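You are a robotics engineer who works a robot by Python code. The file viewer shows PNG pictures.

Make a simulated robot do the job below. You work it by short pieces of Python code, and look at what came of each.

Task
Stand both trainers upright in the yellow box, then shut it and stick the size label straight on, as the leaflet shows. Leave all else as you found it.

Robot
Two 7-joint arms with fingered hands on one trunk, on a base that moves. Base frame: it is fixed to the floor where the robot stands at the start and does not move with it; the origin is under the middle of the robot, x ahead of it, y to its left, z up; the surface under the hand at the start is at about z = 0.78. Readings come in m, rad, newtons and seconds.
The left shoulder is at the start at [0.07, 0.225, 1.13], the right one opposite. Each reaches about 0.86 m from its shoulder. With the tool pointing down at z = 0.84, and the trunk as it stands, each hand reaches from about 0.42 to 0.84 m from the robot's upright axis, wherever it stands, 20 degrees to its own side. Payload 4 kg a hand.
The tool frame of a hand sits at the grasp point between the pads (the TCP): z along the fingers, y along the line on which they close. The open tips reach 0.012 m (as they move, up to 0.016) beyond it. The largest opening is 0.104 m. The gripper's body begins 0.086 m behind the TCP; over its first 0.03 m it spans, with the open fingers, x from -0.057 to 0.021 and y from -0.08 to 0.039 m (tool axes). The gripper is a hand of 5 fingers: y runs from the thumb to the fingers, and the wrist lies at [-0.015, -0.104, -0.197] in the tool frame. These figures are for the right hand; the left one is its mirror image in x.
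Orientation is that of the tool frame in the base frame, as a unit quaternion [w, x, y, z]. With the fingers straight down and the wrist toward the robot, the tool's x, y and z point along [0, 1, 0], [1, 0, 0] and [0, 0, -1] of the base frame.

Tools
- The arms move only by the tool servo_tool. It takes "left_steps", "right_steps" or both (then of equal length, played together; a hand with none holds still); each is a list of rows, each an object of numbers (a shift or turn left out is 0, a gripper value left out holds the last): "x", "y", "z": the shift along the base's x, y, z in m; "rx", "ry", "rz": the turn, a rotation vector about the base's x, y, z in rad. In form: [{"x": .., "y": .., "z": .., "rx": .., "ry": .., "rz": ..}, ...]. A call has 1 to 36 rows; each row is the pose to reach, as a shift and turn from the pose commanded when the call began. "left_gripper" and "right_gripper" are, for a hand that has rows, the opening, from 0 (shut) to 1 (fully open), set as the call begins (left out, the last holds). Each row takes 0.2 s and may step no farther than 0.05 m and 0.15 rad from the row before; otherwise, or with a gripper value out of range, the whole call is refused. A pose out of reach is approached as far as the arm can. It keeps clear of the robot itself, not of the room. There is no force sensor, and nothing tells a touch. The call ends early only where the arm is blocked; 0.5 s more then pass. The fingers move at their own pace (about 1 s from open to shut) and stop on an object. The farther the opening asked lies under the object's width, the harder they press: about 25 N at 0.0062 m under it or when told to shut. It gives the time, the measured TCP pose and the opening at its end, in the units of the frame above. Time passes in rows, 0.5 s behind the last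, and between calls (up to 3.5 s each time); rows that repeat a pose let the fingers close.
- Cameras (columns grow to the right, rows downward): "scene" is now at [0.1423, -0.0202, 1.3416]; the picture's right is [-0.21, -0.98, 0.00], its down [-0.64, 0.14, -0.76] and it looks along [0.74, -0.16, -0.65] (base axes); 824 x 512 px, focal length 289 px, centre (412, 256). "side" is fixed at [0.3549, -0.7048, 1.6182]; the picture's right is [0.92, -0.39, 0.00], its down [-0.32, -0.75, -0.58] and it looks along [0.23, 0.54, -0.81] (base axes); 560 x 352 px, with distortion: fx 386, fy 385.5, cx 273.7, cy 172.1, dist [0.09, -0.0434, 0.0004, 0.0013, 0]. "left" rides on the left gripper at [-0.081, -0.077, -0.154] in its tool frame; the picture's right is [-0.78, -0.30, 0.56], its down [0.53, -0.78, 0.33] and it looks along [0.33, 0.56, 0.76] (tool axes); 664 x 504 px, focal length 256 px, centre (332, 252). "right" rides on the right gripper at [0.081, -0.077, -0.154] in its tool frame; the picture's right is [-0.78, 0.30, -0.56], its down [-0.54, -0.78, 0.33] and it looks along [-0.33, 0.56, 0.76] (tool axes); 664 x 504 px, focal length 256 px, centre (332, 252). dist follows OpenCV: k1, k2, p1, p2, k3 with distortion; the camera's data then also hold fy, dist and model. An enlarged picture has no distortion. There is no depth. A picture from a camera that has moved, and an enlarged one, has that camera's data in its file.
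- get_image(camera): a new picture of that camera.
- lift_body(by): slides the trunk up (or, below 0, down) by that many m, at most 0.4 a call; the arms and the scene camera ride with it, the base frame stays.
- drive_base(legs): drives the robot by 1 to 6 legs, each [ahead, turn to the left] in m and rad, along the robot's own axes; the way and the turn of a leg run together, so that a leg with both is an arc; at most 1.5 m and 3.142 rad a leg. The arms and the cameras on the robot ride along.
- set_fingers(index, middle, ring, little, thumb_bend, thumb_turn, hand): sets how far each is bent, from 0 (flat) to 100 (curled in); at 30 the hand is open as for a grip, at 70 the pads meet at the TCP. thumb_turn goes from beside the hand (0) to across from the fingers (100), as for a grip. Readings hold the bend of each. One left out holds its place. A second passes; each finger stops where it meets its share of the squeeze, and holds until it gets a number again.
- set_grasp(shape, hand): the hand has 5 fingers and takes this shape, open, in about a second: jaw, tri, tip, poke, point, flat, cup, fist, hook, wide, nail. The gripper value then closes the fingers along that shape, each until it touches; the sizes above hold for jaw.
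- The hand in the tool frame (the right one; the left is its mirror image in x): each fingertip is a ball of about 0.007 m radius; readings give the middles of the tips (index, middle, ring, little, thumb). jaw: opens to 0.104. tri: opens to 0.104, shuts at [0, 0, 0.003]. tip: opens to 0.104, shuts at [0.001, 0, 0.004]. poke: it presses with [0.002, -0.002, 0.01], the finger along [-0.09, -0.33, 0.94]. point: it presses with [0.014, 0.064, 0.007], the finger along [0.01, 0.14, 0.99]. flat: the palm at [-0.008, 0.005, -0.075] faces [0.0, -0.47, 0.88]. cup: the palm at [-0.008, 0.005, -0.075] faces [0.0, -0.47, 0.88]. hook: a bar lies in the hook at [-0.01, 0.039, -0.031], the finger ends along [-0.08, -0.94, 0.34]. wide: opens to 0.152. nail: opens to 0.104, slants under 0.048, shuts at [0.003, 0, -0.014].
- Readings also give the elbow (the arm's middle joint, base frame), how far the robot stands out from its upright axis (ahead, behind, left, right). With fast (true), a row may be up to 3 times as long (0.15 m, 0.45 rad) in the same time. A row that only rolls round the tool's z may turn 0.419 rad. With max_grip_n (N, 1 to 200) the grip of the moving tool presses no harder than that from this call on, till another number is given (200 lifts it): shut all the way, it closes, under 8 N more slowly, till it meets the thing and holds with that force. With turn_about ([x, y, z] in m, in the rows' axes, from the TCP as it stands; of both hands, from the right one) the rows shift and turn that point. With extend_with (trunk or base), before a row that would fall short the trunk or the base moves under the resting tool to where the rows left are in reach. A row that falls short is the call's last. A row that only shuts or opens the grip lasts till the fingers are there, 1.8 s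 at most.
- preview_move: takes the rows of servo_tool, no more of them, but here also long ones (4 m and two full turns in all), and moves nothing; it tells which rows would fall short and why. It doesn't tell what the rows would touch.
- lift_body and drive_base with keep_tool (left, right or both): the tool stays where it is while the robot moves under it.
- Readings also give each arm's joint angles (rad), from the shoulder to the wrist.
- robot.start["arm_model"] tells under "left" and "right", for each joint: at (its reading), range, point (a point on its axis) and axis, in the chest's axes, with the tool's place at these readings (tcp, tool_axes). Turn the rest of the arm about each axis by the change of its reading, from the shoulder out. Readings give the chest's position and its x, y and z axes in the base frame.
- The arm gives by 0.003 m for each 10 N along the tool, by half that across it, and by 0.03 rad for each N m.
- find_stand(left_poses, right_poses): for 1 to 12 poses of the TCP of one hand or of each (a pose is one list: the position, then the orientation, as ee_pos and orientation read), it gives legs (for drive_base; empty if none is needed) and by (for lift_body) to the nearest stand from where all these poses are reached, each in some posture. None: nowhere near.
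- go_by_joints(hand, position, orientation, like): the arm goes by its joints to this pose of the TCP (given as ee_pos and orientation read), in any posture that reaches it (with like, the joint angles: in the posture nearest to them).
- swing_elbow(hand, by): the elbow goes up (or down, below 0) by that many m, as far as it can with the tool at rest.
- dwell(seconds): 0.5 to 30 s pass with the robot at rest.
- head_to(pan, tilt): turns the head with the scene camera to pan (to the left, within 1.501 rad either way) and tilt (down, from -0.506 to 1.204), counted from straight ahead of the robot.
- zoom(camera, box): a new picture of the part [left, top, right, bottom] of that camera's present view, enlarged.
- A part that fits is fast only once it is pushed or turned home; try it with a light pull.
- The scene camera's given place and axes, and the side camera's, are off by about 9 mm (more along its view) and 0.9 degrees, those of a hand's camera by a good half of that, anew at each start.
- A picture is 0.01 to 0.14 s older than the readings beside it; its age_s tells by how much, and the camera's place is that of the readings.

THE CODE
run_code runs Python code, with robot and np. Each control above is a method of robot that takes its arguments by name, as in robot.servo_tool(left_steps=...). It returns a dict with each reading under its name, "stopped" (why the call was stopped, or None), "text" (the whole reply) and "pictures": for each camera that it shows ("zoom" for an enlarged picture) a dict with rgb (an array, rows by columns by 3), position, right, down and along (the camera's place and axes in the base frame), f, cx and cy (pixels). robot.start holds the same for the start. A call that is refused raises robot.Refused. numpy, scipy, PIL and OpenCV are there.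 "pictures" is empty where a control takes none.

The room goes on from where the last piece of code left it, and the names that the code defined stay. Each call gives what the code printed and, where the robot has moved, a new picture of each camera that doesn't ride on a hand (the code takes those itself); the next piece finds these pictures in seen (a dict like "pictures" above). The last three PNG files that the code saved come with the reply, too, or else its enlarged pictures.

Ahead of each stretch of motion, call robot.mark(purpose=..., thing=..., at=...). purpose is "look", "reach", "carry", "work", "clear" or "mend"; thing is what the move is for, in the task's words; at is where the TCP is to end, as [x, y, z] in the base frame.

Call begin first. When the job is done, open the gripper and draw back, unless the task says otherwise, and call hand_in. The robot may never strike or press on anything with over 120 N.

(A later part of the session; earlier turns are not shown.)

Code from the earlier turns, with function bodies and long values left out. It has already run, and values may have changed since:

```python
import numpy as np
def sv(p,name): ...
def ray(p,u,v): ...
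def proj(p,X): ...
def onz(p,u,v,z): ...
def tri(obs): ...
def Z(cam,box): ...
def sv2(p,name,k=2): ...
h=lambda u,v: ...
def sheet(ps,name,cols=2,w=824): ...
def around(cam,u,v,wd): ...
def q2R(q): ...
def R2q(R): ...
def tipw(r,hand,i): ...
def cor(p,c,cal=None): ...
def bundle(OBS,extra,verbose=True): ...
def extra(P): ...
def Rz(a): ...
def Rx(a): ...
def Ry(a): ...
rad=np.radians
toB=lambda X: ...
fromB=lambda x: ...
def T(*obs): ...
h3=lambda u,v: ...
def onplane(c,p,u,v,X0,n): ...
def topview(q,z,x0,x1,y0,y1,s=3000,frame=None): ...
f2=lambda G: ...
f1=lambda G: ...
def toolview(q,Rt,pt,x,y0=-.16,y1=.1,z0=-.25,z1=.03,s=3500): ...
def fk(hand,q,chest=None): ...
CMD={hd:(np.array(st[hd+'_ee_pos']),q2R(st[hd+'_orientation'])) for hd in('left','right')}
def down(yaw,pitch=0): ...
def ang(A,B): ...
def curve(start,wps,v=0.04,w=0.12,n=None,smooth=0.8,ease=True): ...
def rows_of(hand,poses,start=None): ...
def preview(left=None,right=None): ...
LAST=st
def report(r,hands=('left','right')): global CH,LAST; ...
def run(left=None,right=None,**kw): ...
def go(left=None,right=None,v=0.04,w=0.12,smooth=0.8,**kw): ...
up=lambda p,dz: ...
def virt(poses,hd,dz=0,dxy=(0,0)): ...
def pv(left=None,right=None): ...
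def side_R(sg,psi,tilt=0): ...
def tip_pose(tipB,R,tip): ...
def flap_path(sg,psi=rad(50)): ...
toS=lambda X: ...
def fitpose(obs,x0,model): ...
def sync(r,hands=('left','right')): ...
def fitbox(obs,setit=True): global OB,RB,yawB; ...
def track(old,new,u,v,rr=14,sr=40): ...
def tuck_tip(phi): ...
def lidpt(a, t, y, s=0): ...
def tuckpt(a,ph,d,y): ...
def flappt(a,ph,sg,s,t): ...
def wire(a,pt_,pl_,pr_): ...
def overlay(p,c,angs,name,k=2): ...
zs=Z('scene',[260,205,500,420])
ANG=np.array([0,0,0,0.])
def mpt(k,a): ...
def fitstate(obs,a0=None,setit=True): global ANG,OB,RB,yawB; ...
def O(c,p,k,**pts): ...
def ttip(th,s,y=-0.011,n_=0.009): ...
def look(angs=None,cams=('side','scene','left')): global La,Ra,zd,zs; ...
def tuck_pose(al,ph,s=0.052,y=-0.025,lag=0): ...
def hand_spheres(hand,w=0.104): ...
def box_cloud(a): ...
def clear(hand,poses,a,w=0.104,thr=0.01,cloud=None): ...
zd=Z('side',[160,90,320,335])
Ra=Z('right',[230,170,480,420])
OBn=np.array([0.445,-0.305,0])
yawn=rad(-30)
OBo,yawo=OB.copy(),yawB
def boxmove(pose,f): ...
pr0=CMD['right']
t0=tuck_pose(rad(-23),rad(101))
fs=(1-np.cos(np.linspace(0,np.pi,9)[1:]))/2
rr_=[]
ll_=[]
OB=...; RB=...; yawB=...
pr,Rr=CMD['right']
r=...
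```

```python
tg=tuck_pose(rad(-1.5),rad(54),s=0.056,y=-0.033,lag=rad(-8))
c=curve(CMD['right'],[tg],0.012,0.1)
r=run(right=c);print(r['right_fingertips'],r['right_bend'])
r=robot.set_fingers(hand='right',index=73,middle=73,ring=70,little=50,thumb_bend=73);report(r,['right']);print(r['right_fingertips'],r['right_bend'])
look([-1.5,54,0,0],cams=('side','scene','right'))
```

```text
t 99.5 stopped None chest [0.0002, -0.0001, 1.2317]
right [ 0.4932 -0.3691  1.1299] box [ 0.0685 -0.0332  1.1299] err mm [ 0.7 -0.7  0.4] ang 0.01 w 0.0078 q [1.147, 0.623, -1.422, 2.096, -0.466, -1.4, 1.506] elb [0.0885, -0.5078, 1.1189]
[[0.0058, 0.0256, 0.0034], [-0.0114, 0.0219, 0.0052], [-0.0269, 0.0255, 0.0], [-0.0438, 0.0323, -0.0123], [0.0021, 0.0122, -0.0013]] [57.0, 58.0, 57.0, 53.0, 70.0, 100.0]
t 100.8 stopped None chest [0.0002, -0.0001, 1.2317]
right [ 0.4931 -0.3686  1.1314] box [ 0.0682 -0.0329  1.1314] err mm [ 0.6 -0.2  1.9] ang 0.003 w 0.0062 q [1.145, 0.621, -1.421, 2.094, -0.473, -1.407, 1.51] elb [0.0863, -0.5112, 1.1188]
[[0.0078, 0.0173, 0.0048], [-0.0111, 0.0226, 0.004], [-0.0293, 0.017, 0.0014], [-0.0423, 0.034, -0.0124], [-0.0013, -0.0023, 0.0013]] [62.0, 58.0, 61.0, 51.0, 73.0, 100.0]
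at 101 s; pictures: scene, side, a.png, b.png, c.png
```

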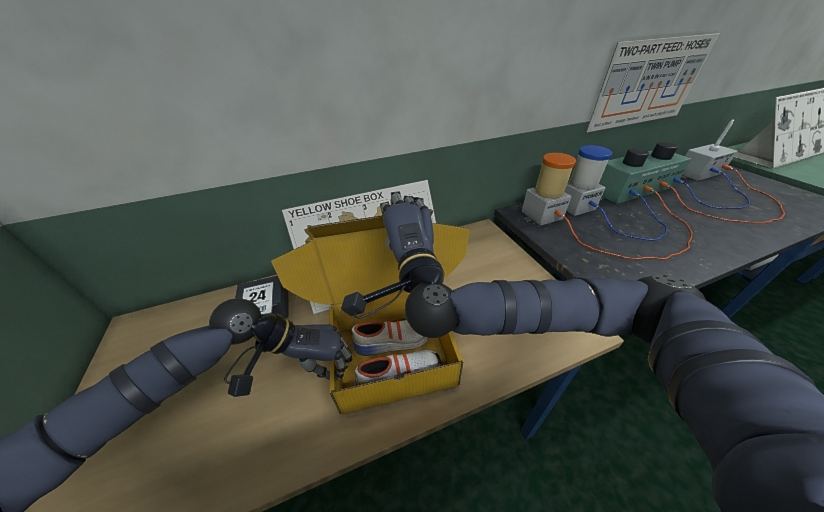

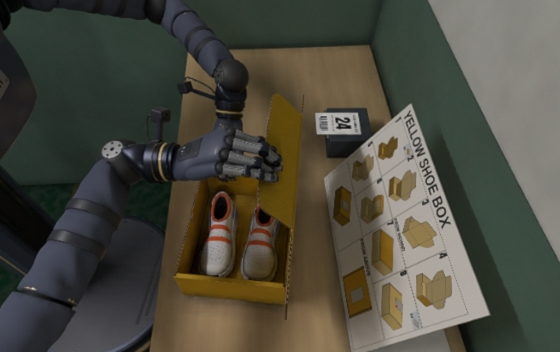

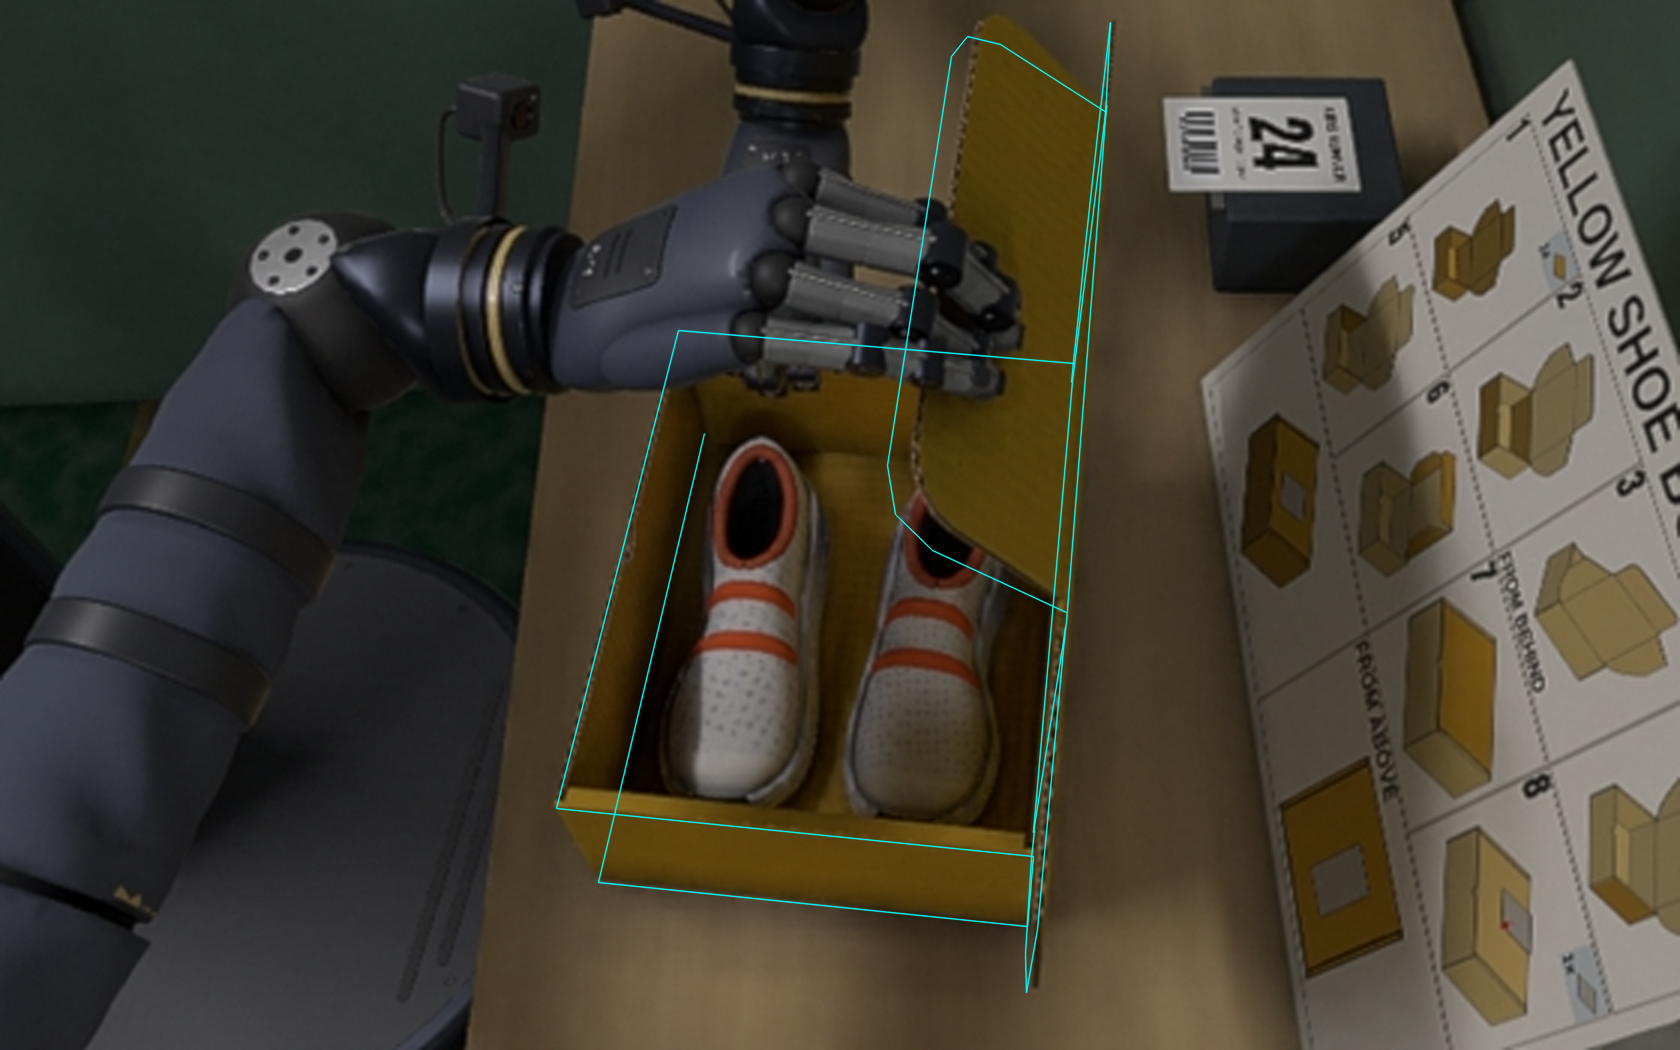

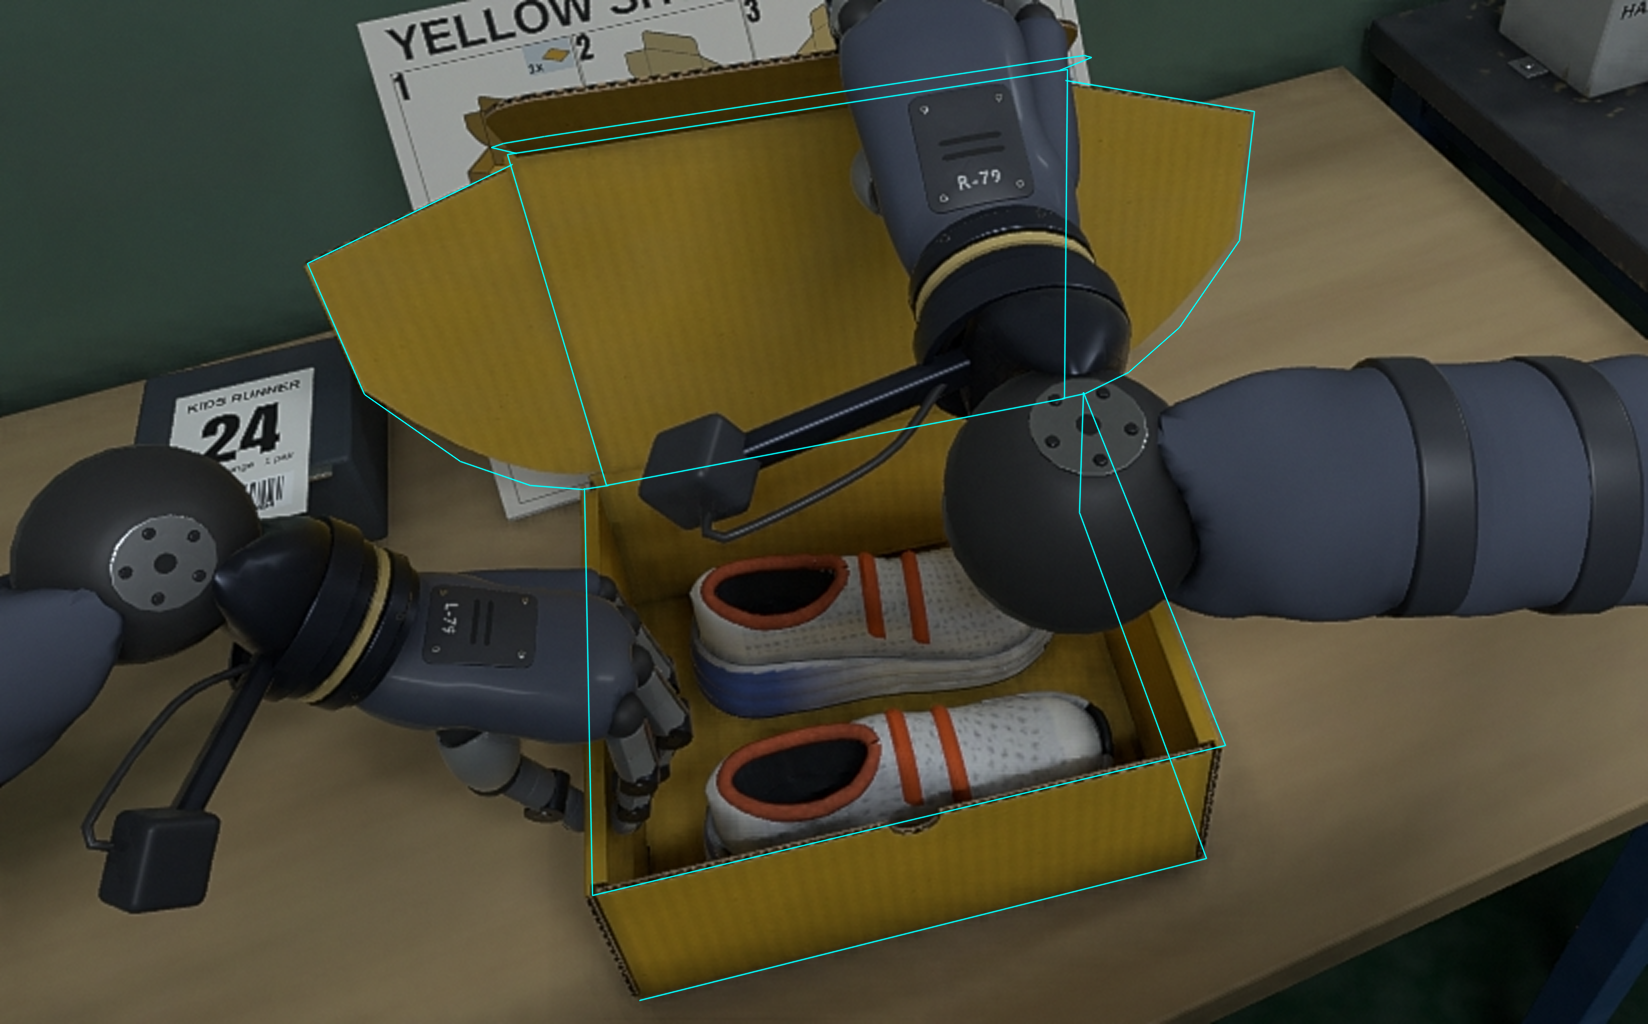

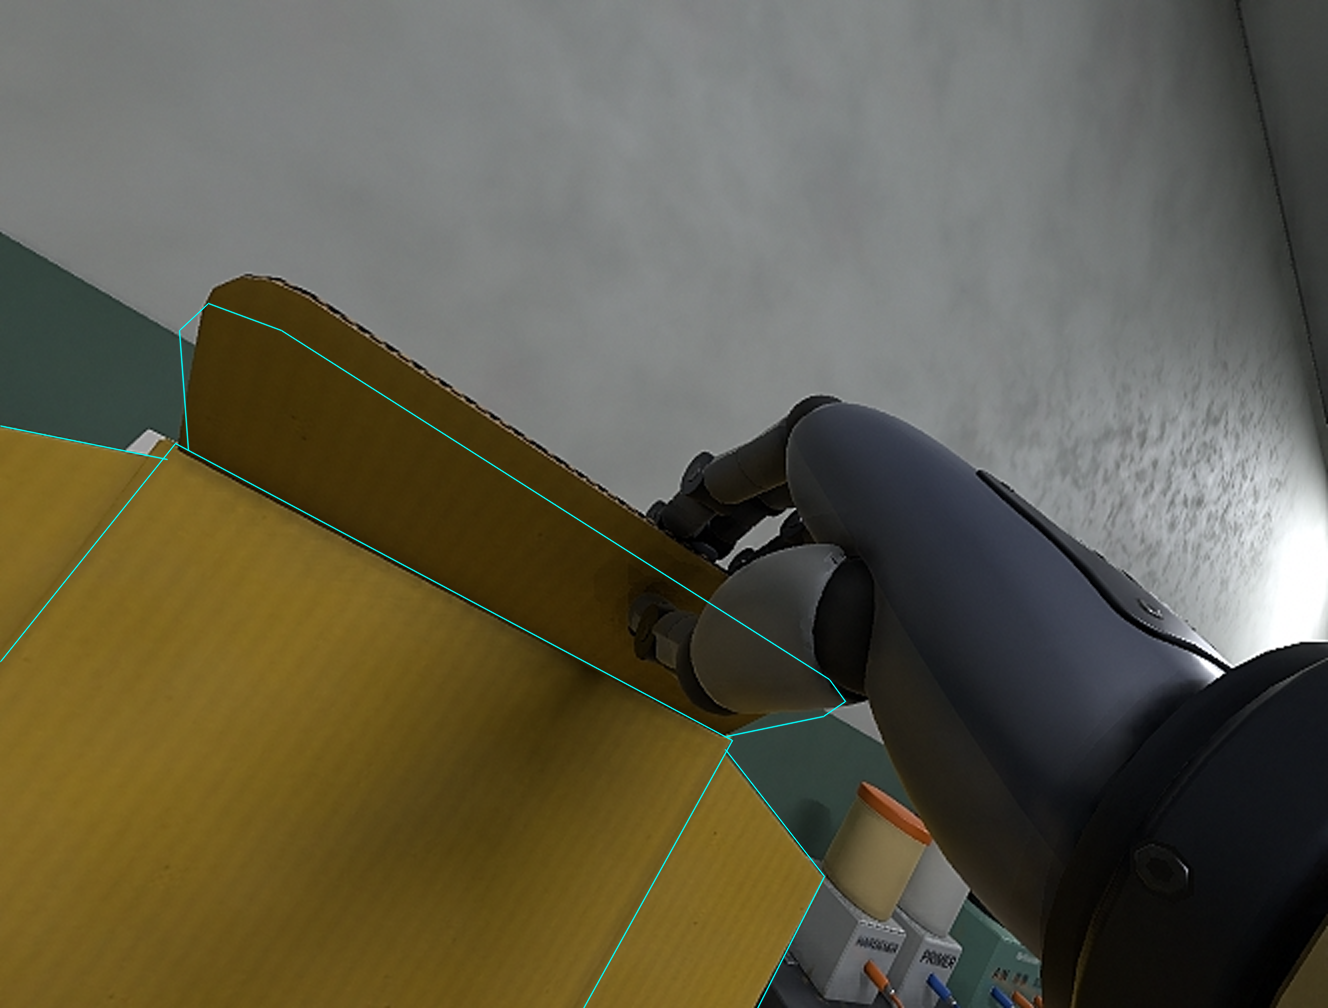

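```python
tg=tuck_pose(rad(-1.5),rad(46),s=0.056,y=-0.033,lag=rad(-4))
r=run(right=curve(CMD['right'],[tg],0.008,0.08)+[tg],right_gripper=0.0);print(r['right_fingertips'],r['right_bend'])
fs=(1-np.cos(np.linspace(0,np.pi,14)[1:]))/2*0.5+np.linspace(0,1,14)[1:]*0.5
rows=[tuck_pose(rad(-1.5-23.5*f),rad(46+91*f),s=0.056,y=-0.033,lag=rad(-4+27*f*f)) for f in fs]
rp=pv(right=rows);clear('right',rows[-1:],rad([-25,137,0,0]),0.003)
print(np.array(r['right_fingertips'])[:,1])
Ra=Z('right',[230,170,480,420]);sv2(Ra,'a.png')
```

```text
t 102.5 stopped None chest [0.0008, -0.0004, 1.2311]
right [ 0.4963 -0.3721  1.1353] box [ 0.0726 -0.0344  1.1353] err mm [-0.7 -1.2 -0.1] ang 0.008 w 0.0017 q [1.232, 0.611, -1.335, 2.093, -0.113, -1.426, 1.384] elb [0.0991, -0.5152, 1.1432]
[[0.0058, 0.0069, 0.003], [-0.0114, 0.0061, 0.0034], [-0.0264, 0.0087, -0.0008], [-0.0442, 0.007, -0.0112], [0.0004, -0.0049, 0.0016]] [70.0, 70.0, 70.0, 70.0, 71.0, 100.0]
    every row is in reach
0 [ 0.143 -0.033  1.055] ['tuck-index -3']
[ 0.0069  0.0061  0.0087  0.007  -0.0049]
at 103 s; pictures: scene, side, a.png
```

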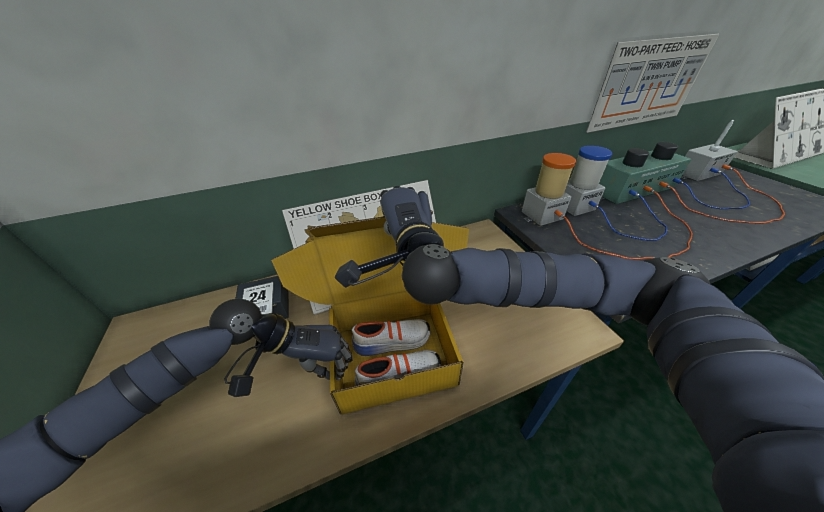

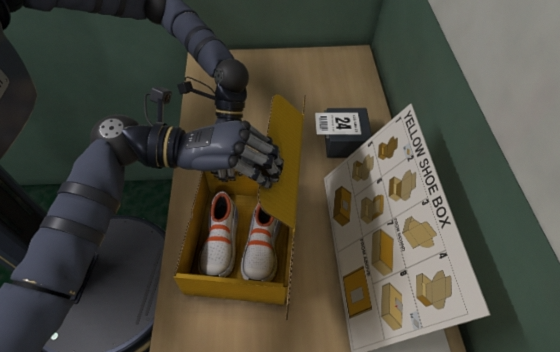

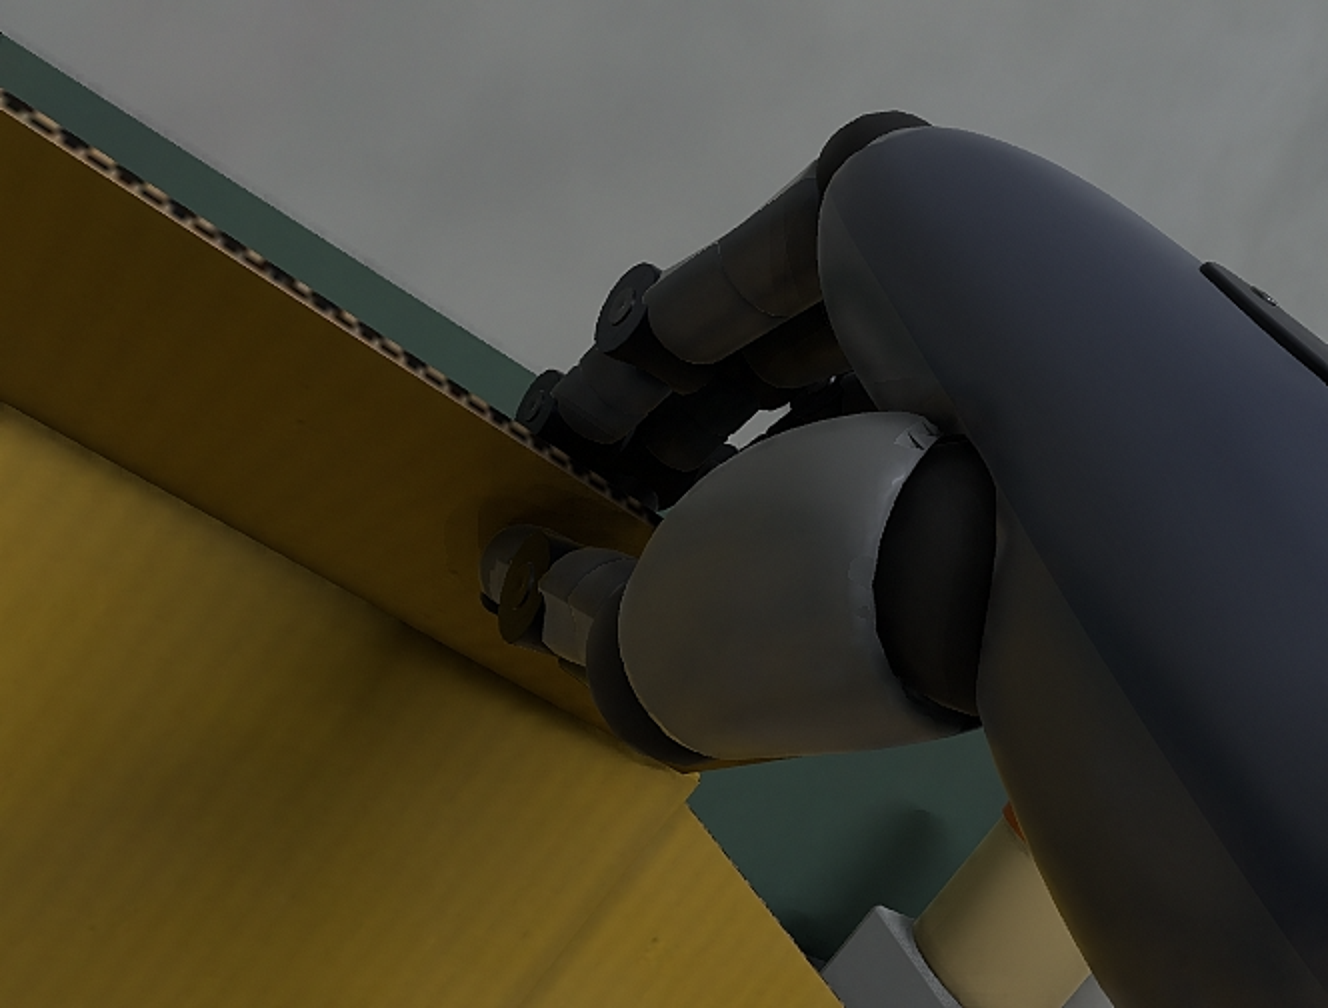

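```python
robot.mark(purpose='work',thing='front flap of the yellow box',at=rows[-1][0].tolist())
r=run(right=rows);print(r['right_fingertips'],r['right_bend'])
look([-25,135,0,0],cams=('side','scene','left'))
```

```text
t 105.6 stopped None chest [-0.0014, -0.0001, 1.2323]
right [ 0.5578 -0.406   1.06  ] box [ 0.1429 -0.0348  1.06  ] err mm [-1.1 -1.4  5.1] ang 0.017 w 0.0017 q [0.988, 0.417, -1.574, 1.386, -1.292, -1.367, 2.154] elb [0.1206, -0.4574, 1.0612]
[[0.007, 0.0067, 0.0032], [-0.0106, 0.0086, 0.0038], [-0.0266, 0.0085, -0.0013], [-0.0425, 0.0053, -0.0121], [0.0019, -0.0051, 0.0014]] [70.0, 70.0, 70.0, 71.0, 71.0, 100.0]
at 106 s; pictures: scene, side, a.png, b.png, c.png
```

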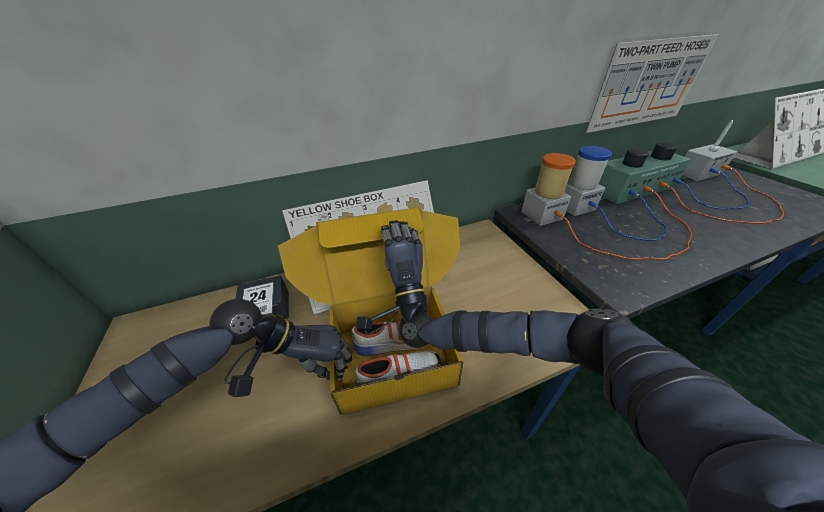

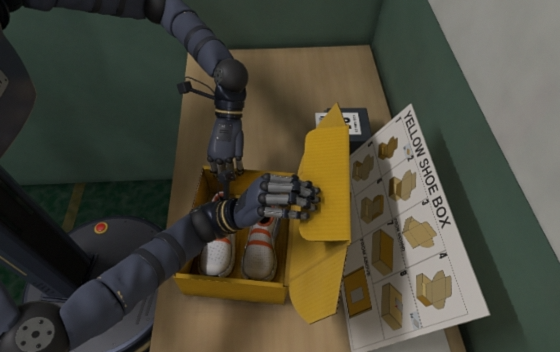

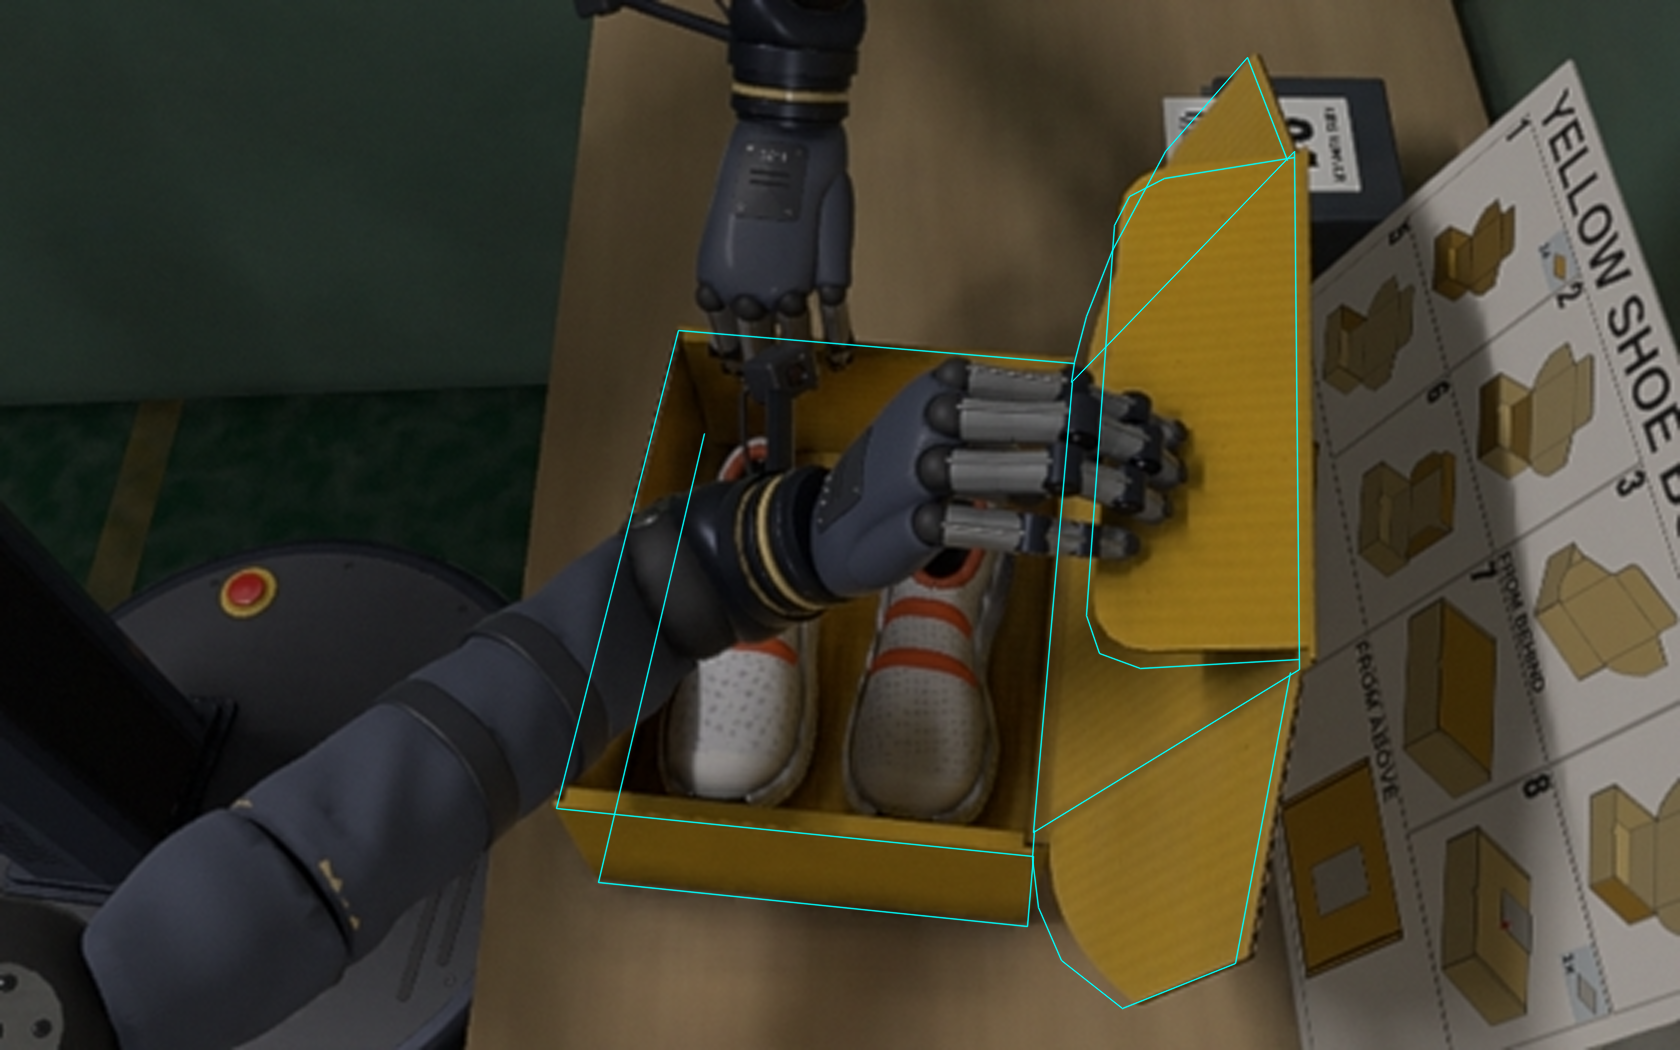

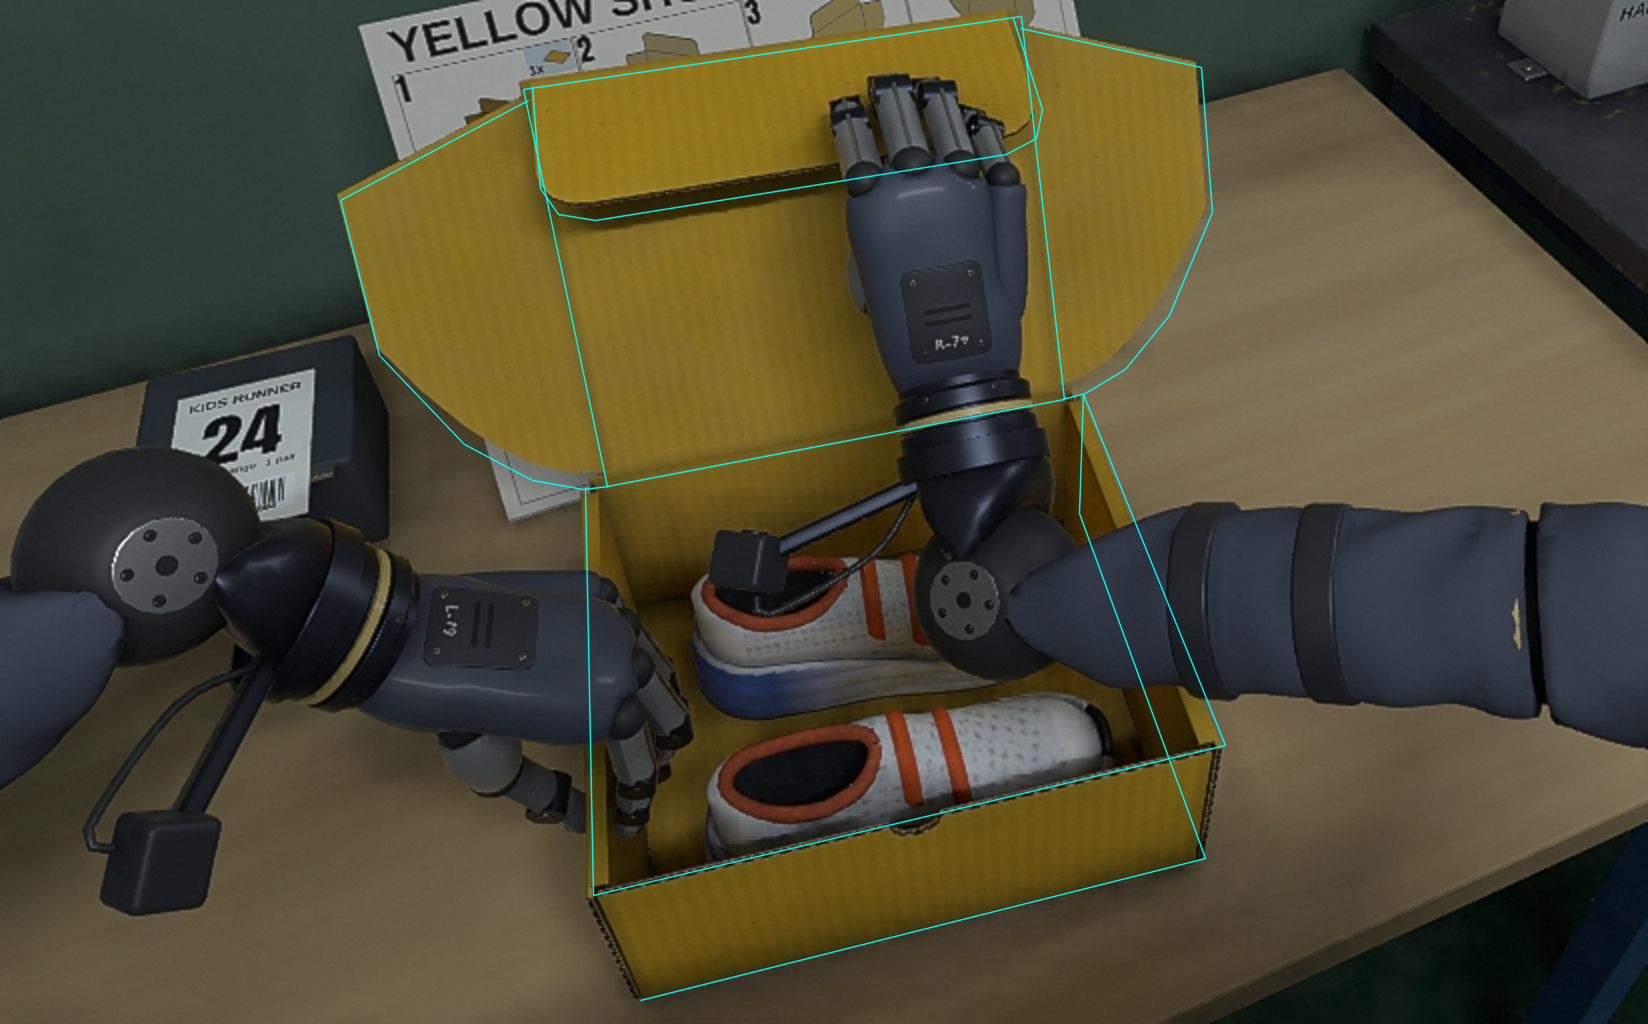

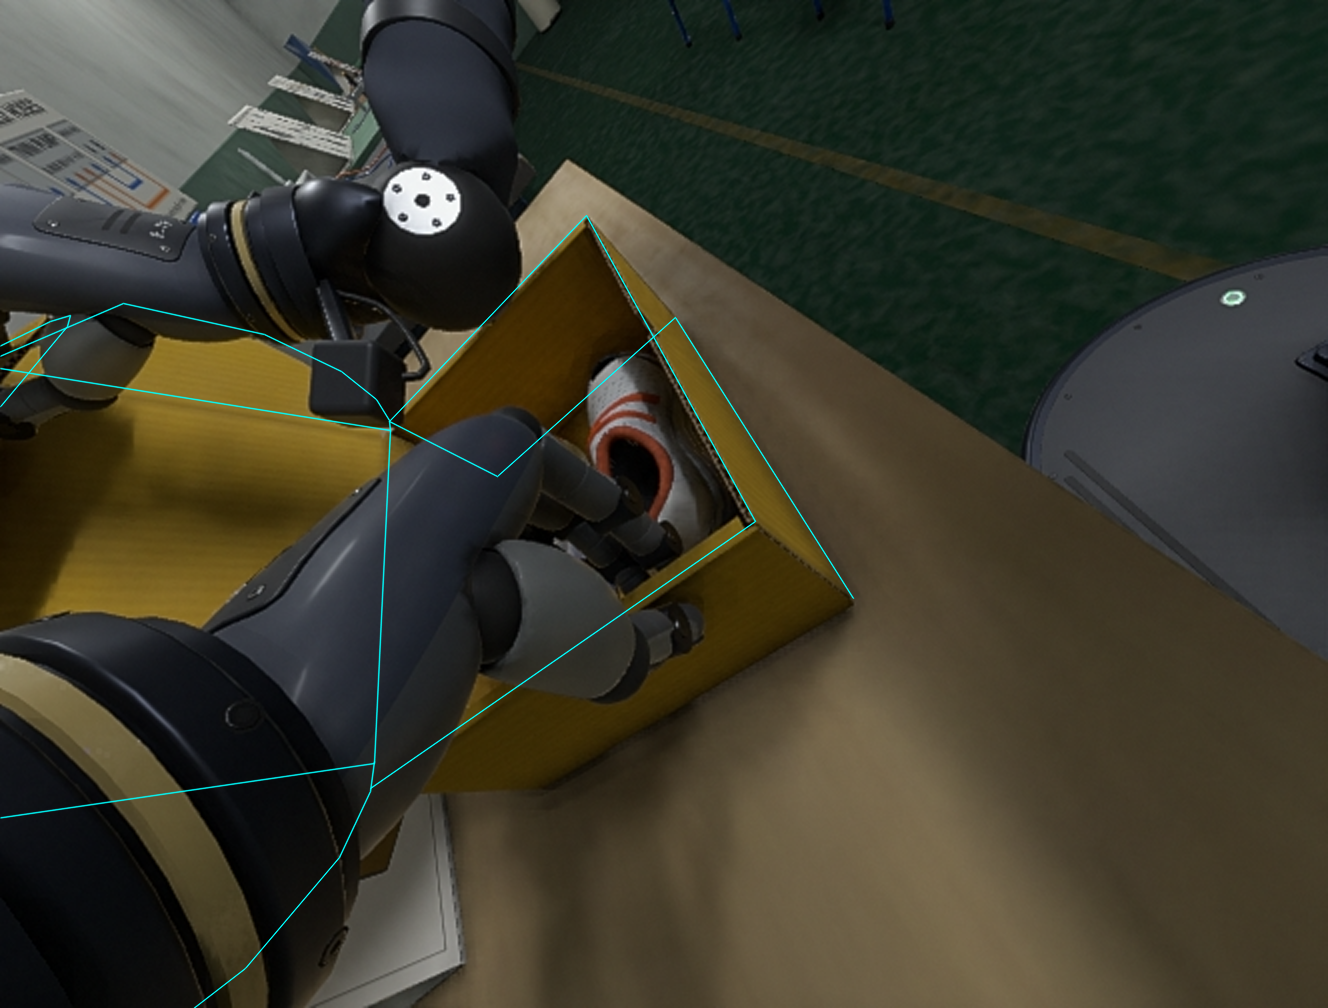

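```python
def flap_pose(sg,al,ph,psi,s=0.072,t=0.150,tilt=0,dn=0):
    p=flappt(al,ph,sg,s,t)+dn*np.array([np.cos(ph)*np.cos(al),sg*np.sin(ph),np.cos(ph)*np.sin(al)])
    return (fromB(p),side_R(sg,psi,tilt))
wr=[tuck_pose(rad(-19),rad(105),s=0.056,y=-0.033,lag=rad(12)),tuck_pose(rad(-12),rad(72),s=0.062,y=-0.033,lag=rad(0)),tuck_pose(rad(-12),rad(64),s=0.115,y=-0.04,lag=rad(0))]
robot.mark(purpose='clear',thing='front flap of the yellow box',at=wr[-1][0].tolist())
r=go(right=wr,v=0.022,w=0.11,right_gripper=0.55)
look([-12,62,0,0],cams=('side','scene','right'))
```

```text
t 107.9 stopped None chest [-0.0004, 0.0001, 1.2326]
right [ 0.4804 -0.372   1.1645] box [ 0.0586 -0.0419  1.1645] err mm [-1.6 -1.3  2.8] ang 0.004 w 0.0563 q [1.232, 0.641, -1.309, 2.168, -0.157, -1.457, 1.37] elb [0.0861, -0.5199, 1.1444]
at 108 s; pictures: scene, side, a.png, b.png, c.png
```

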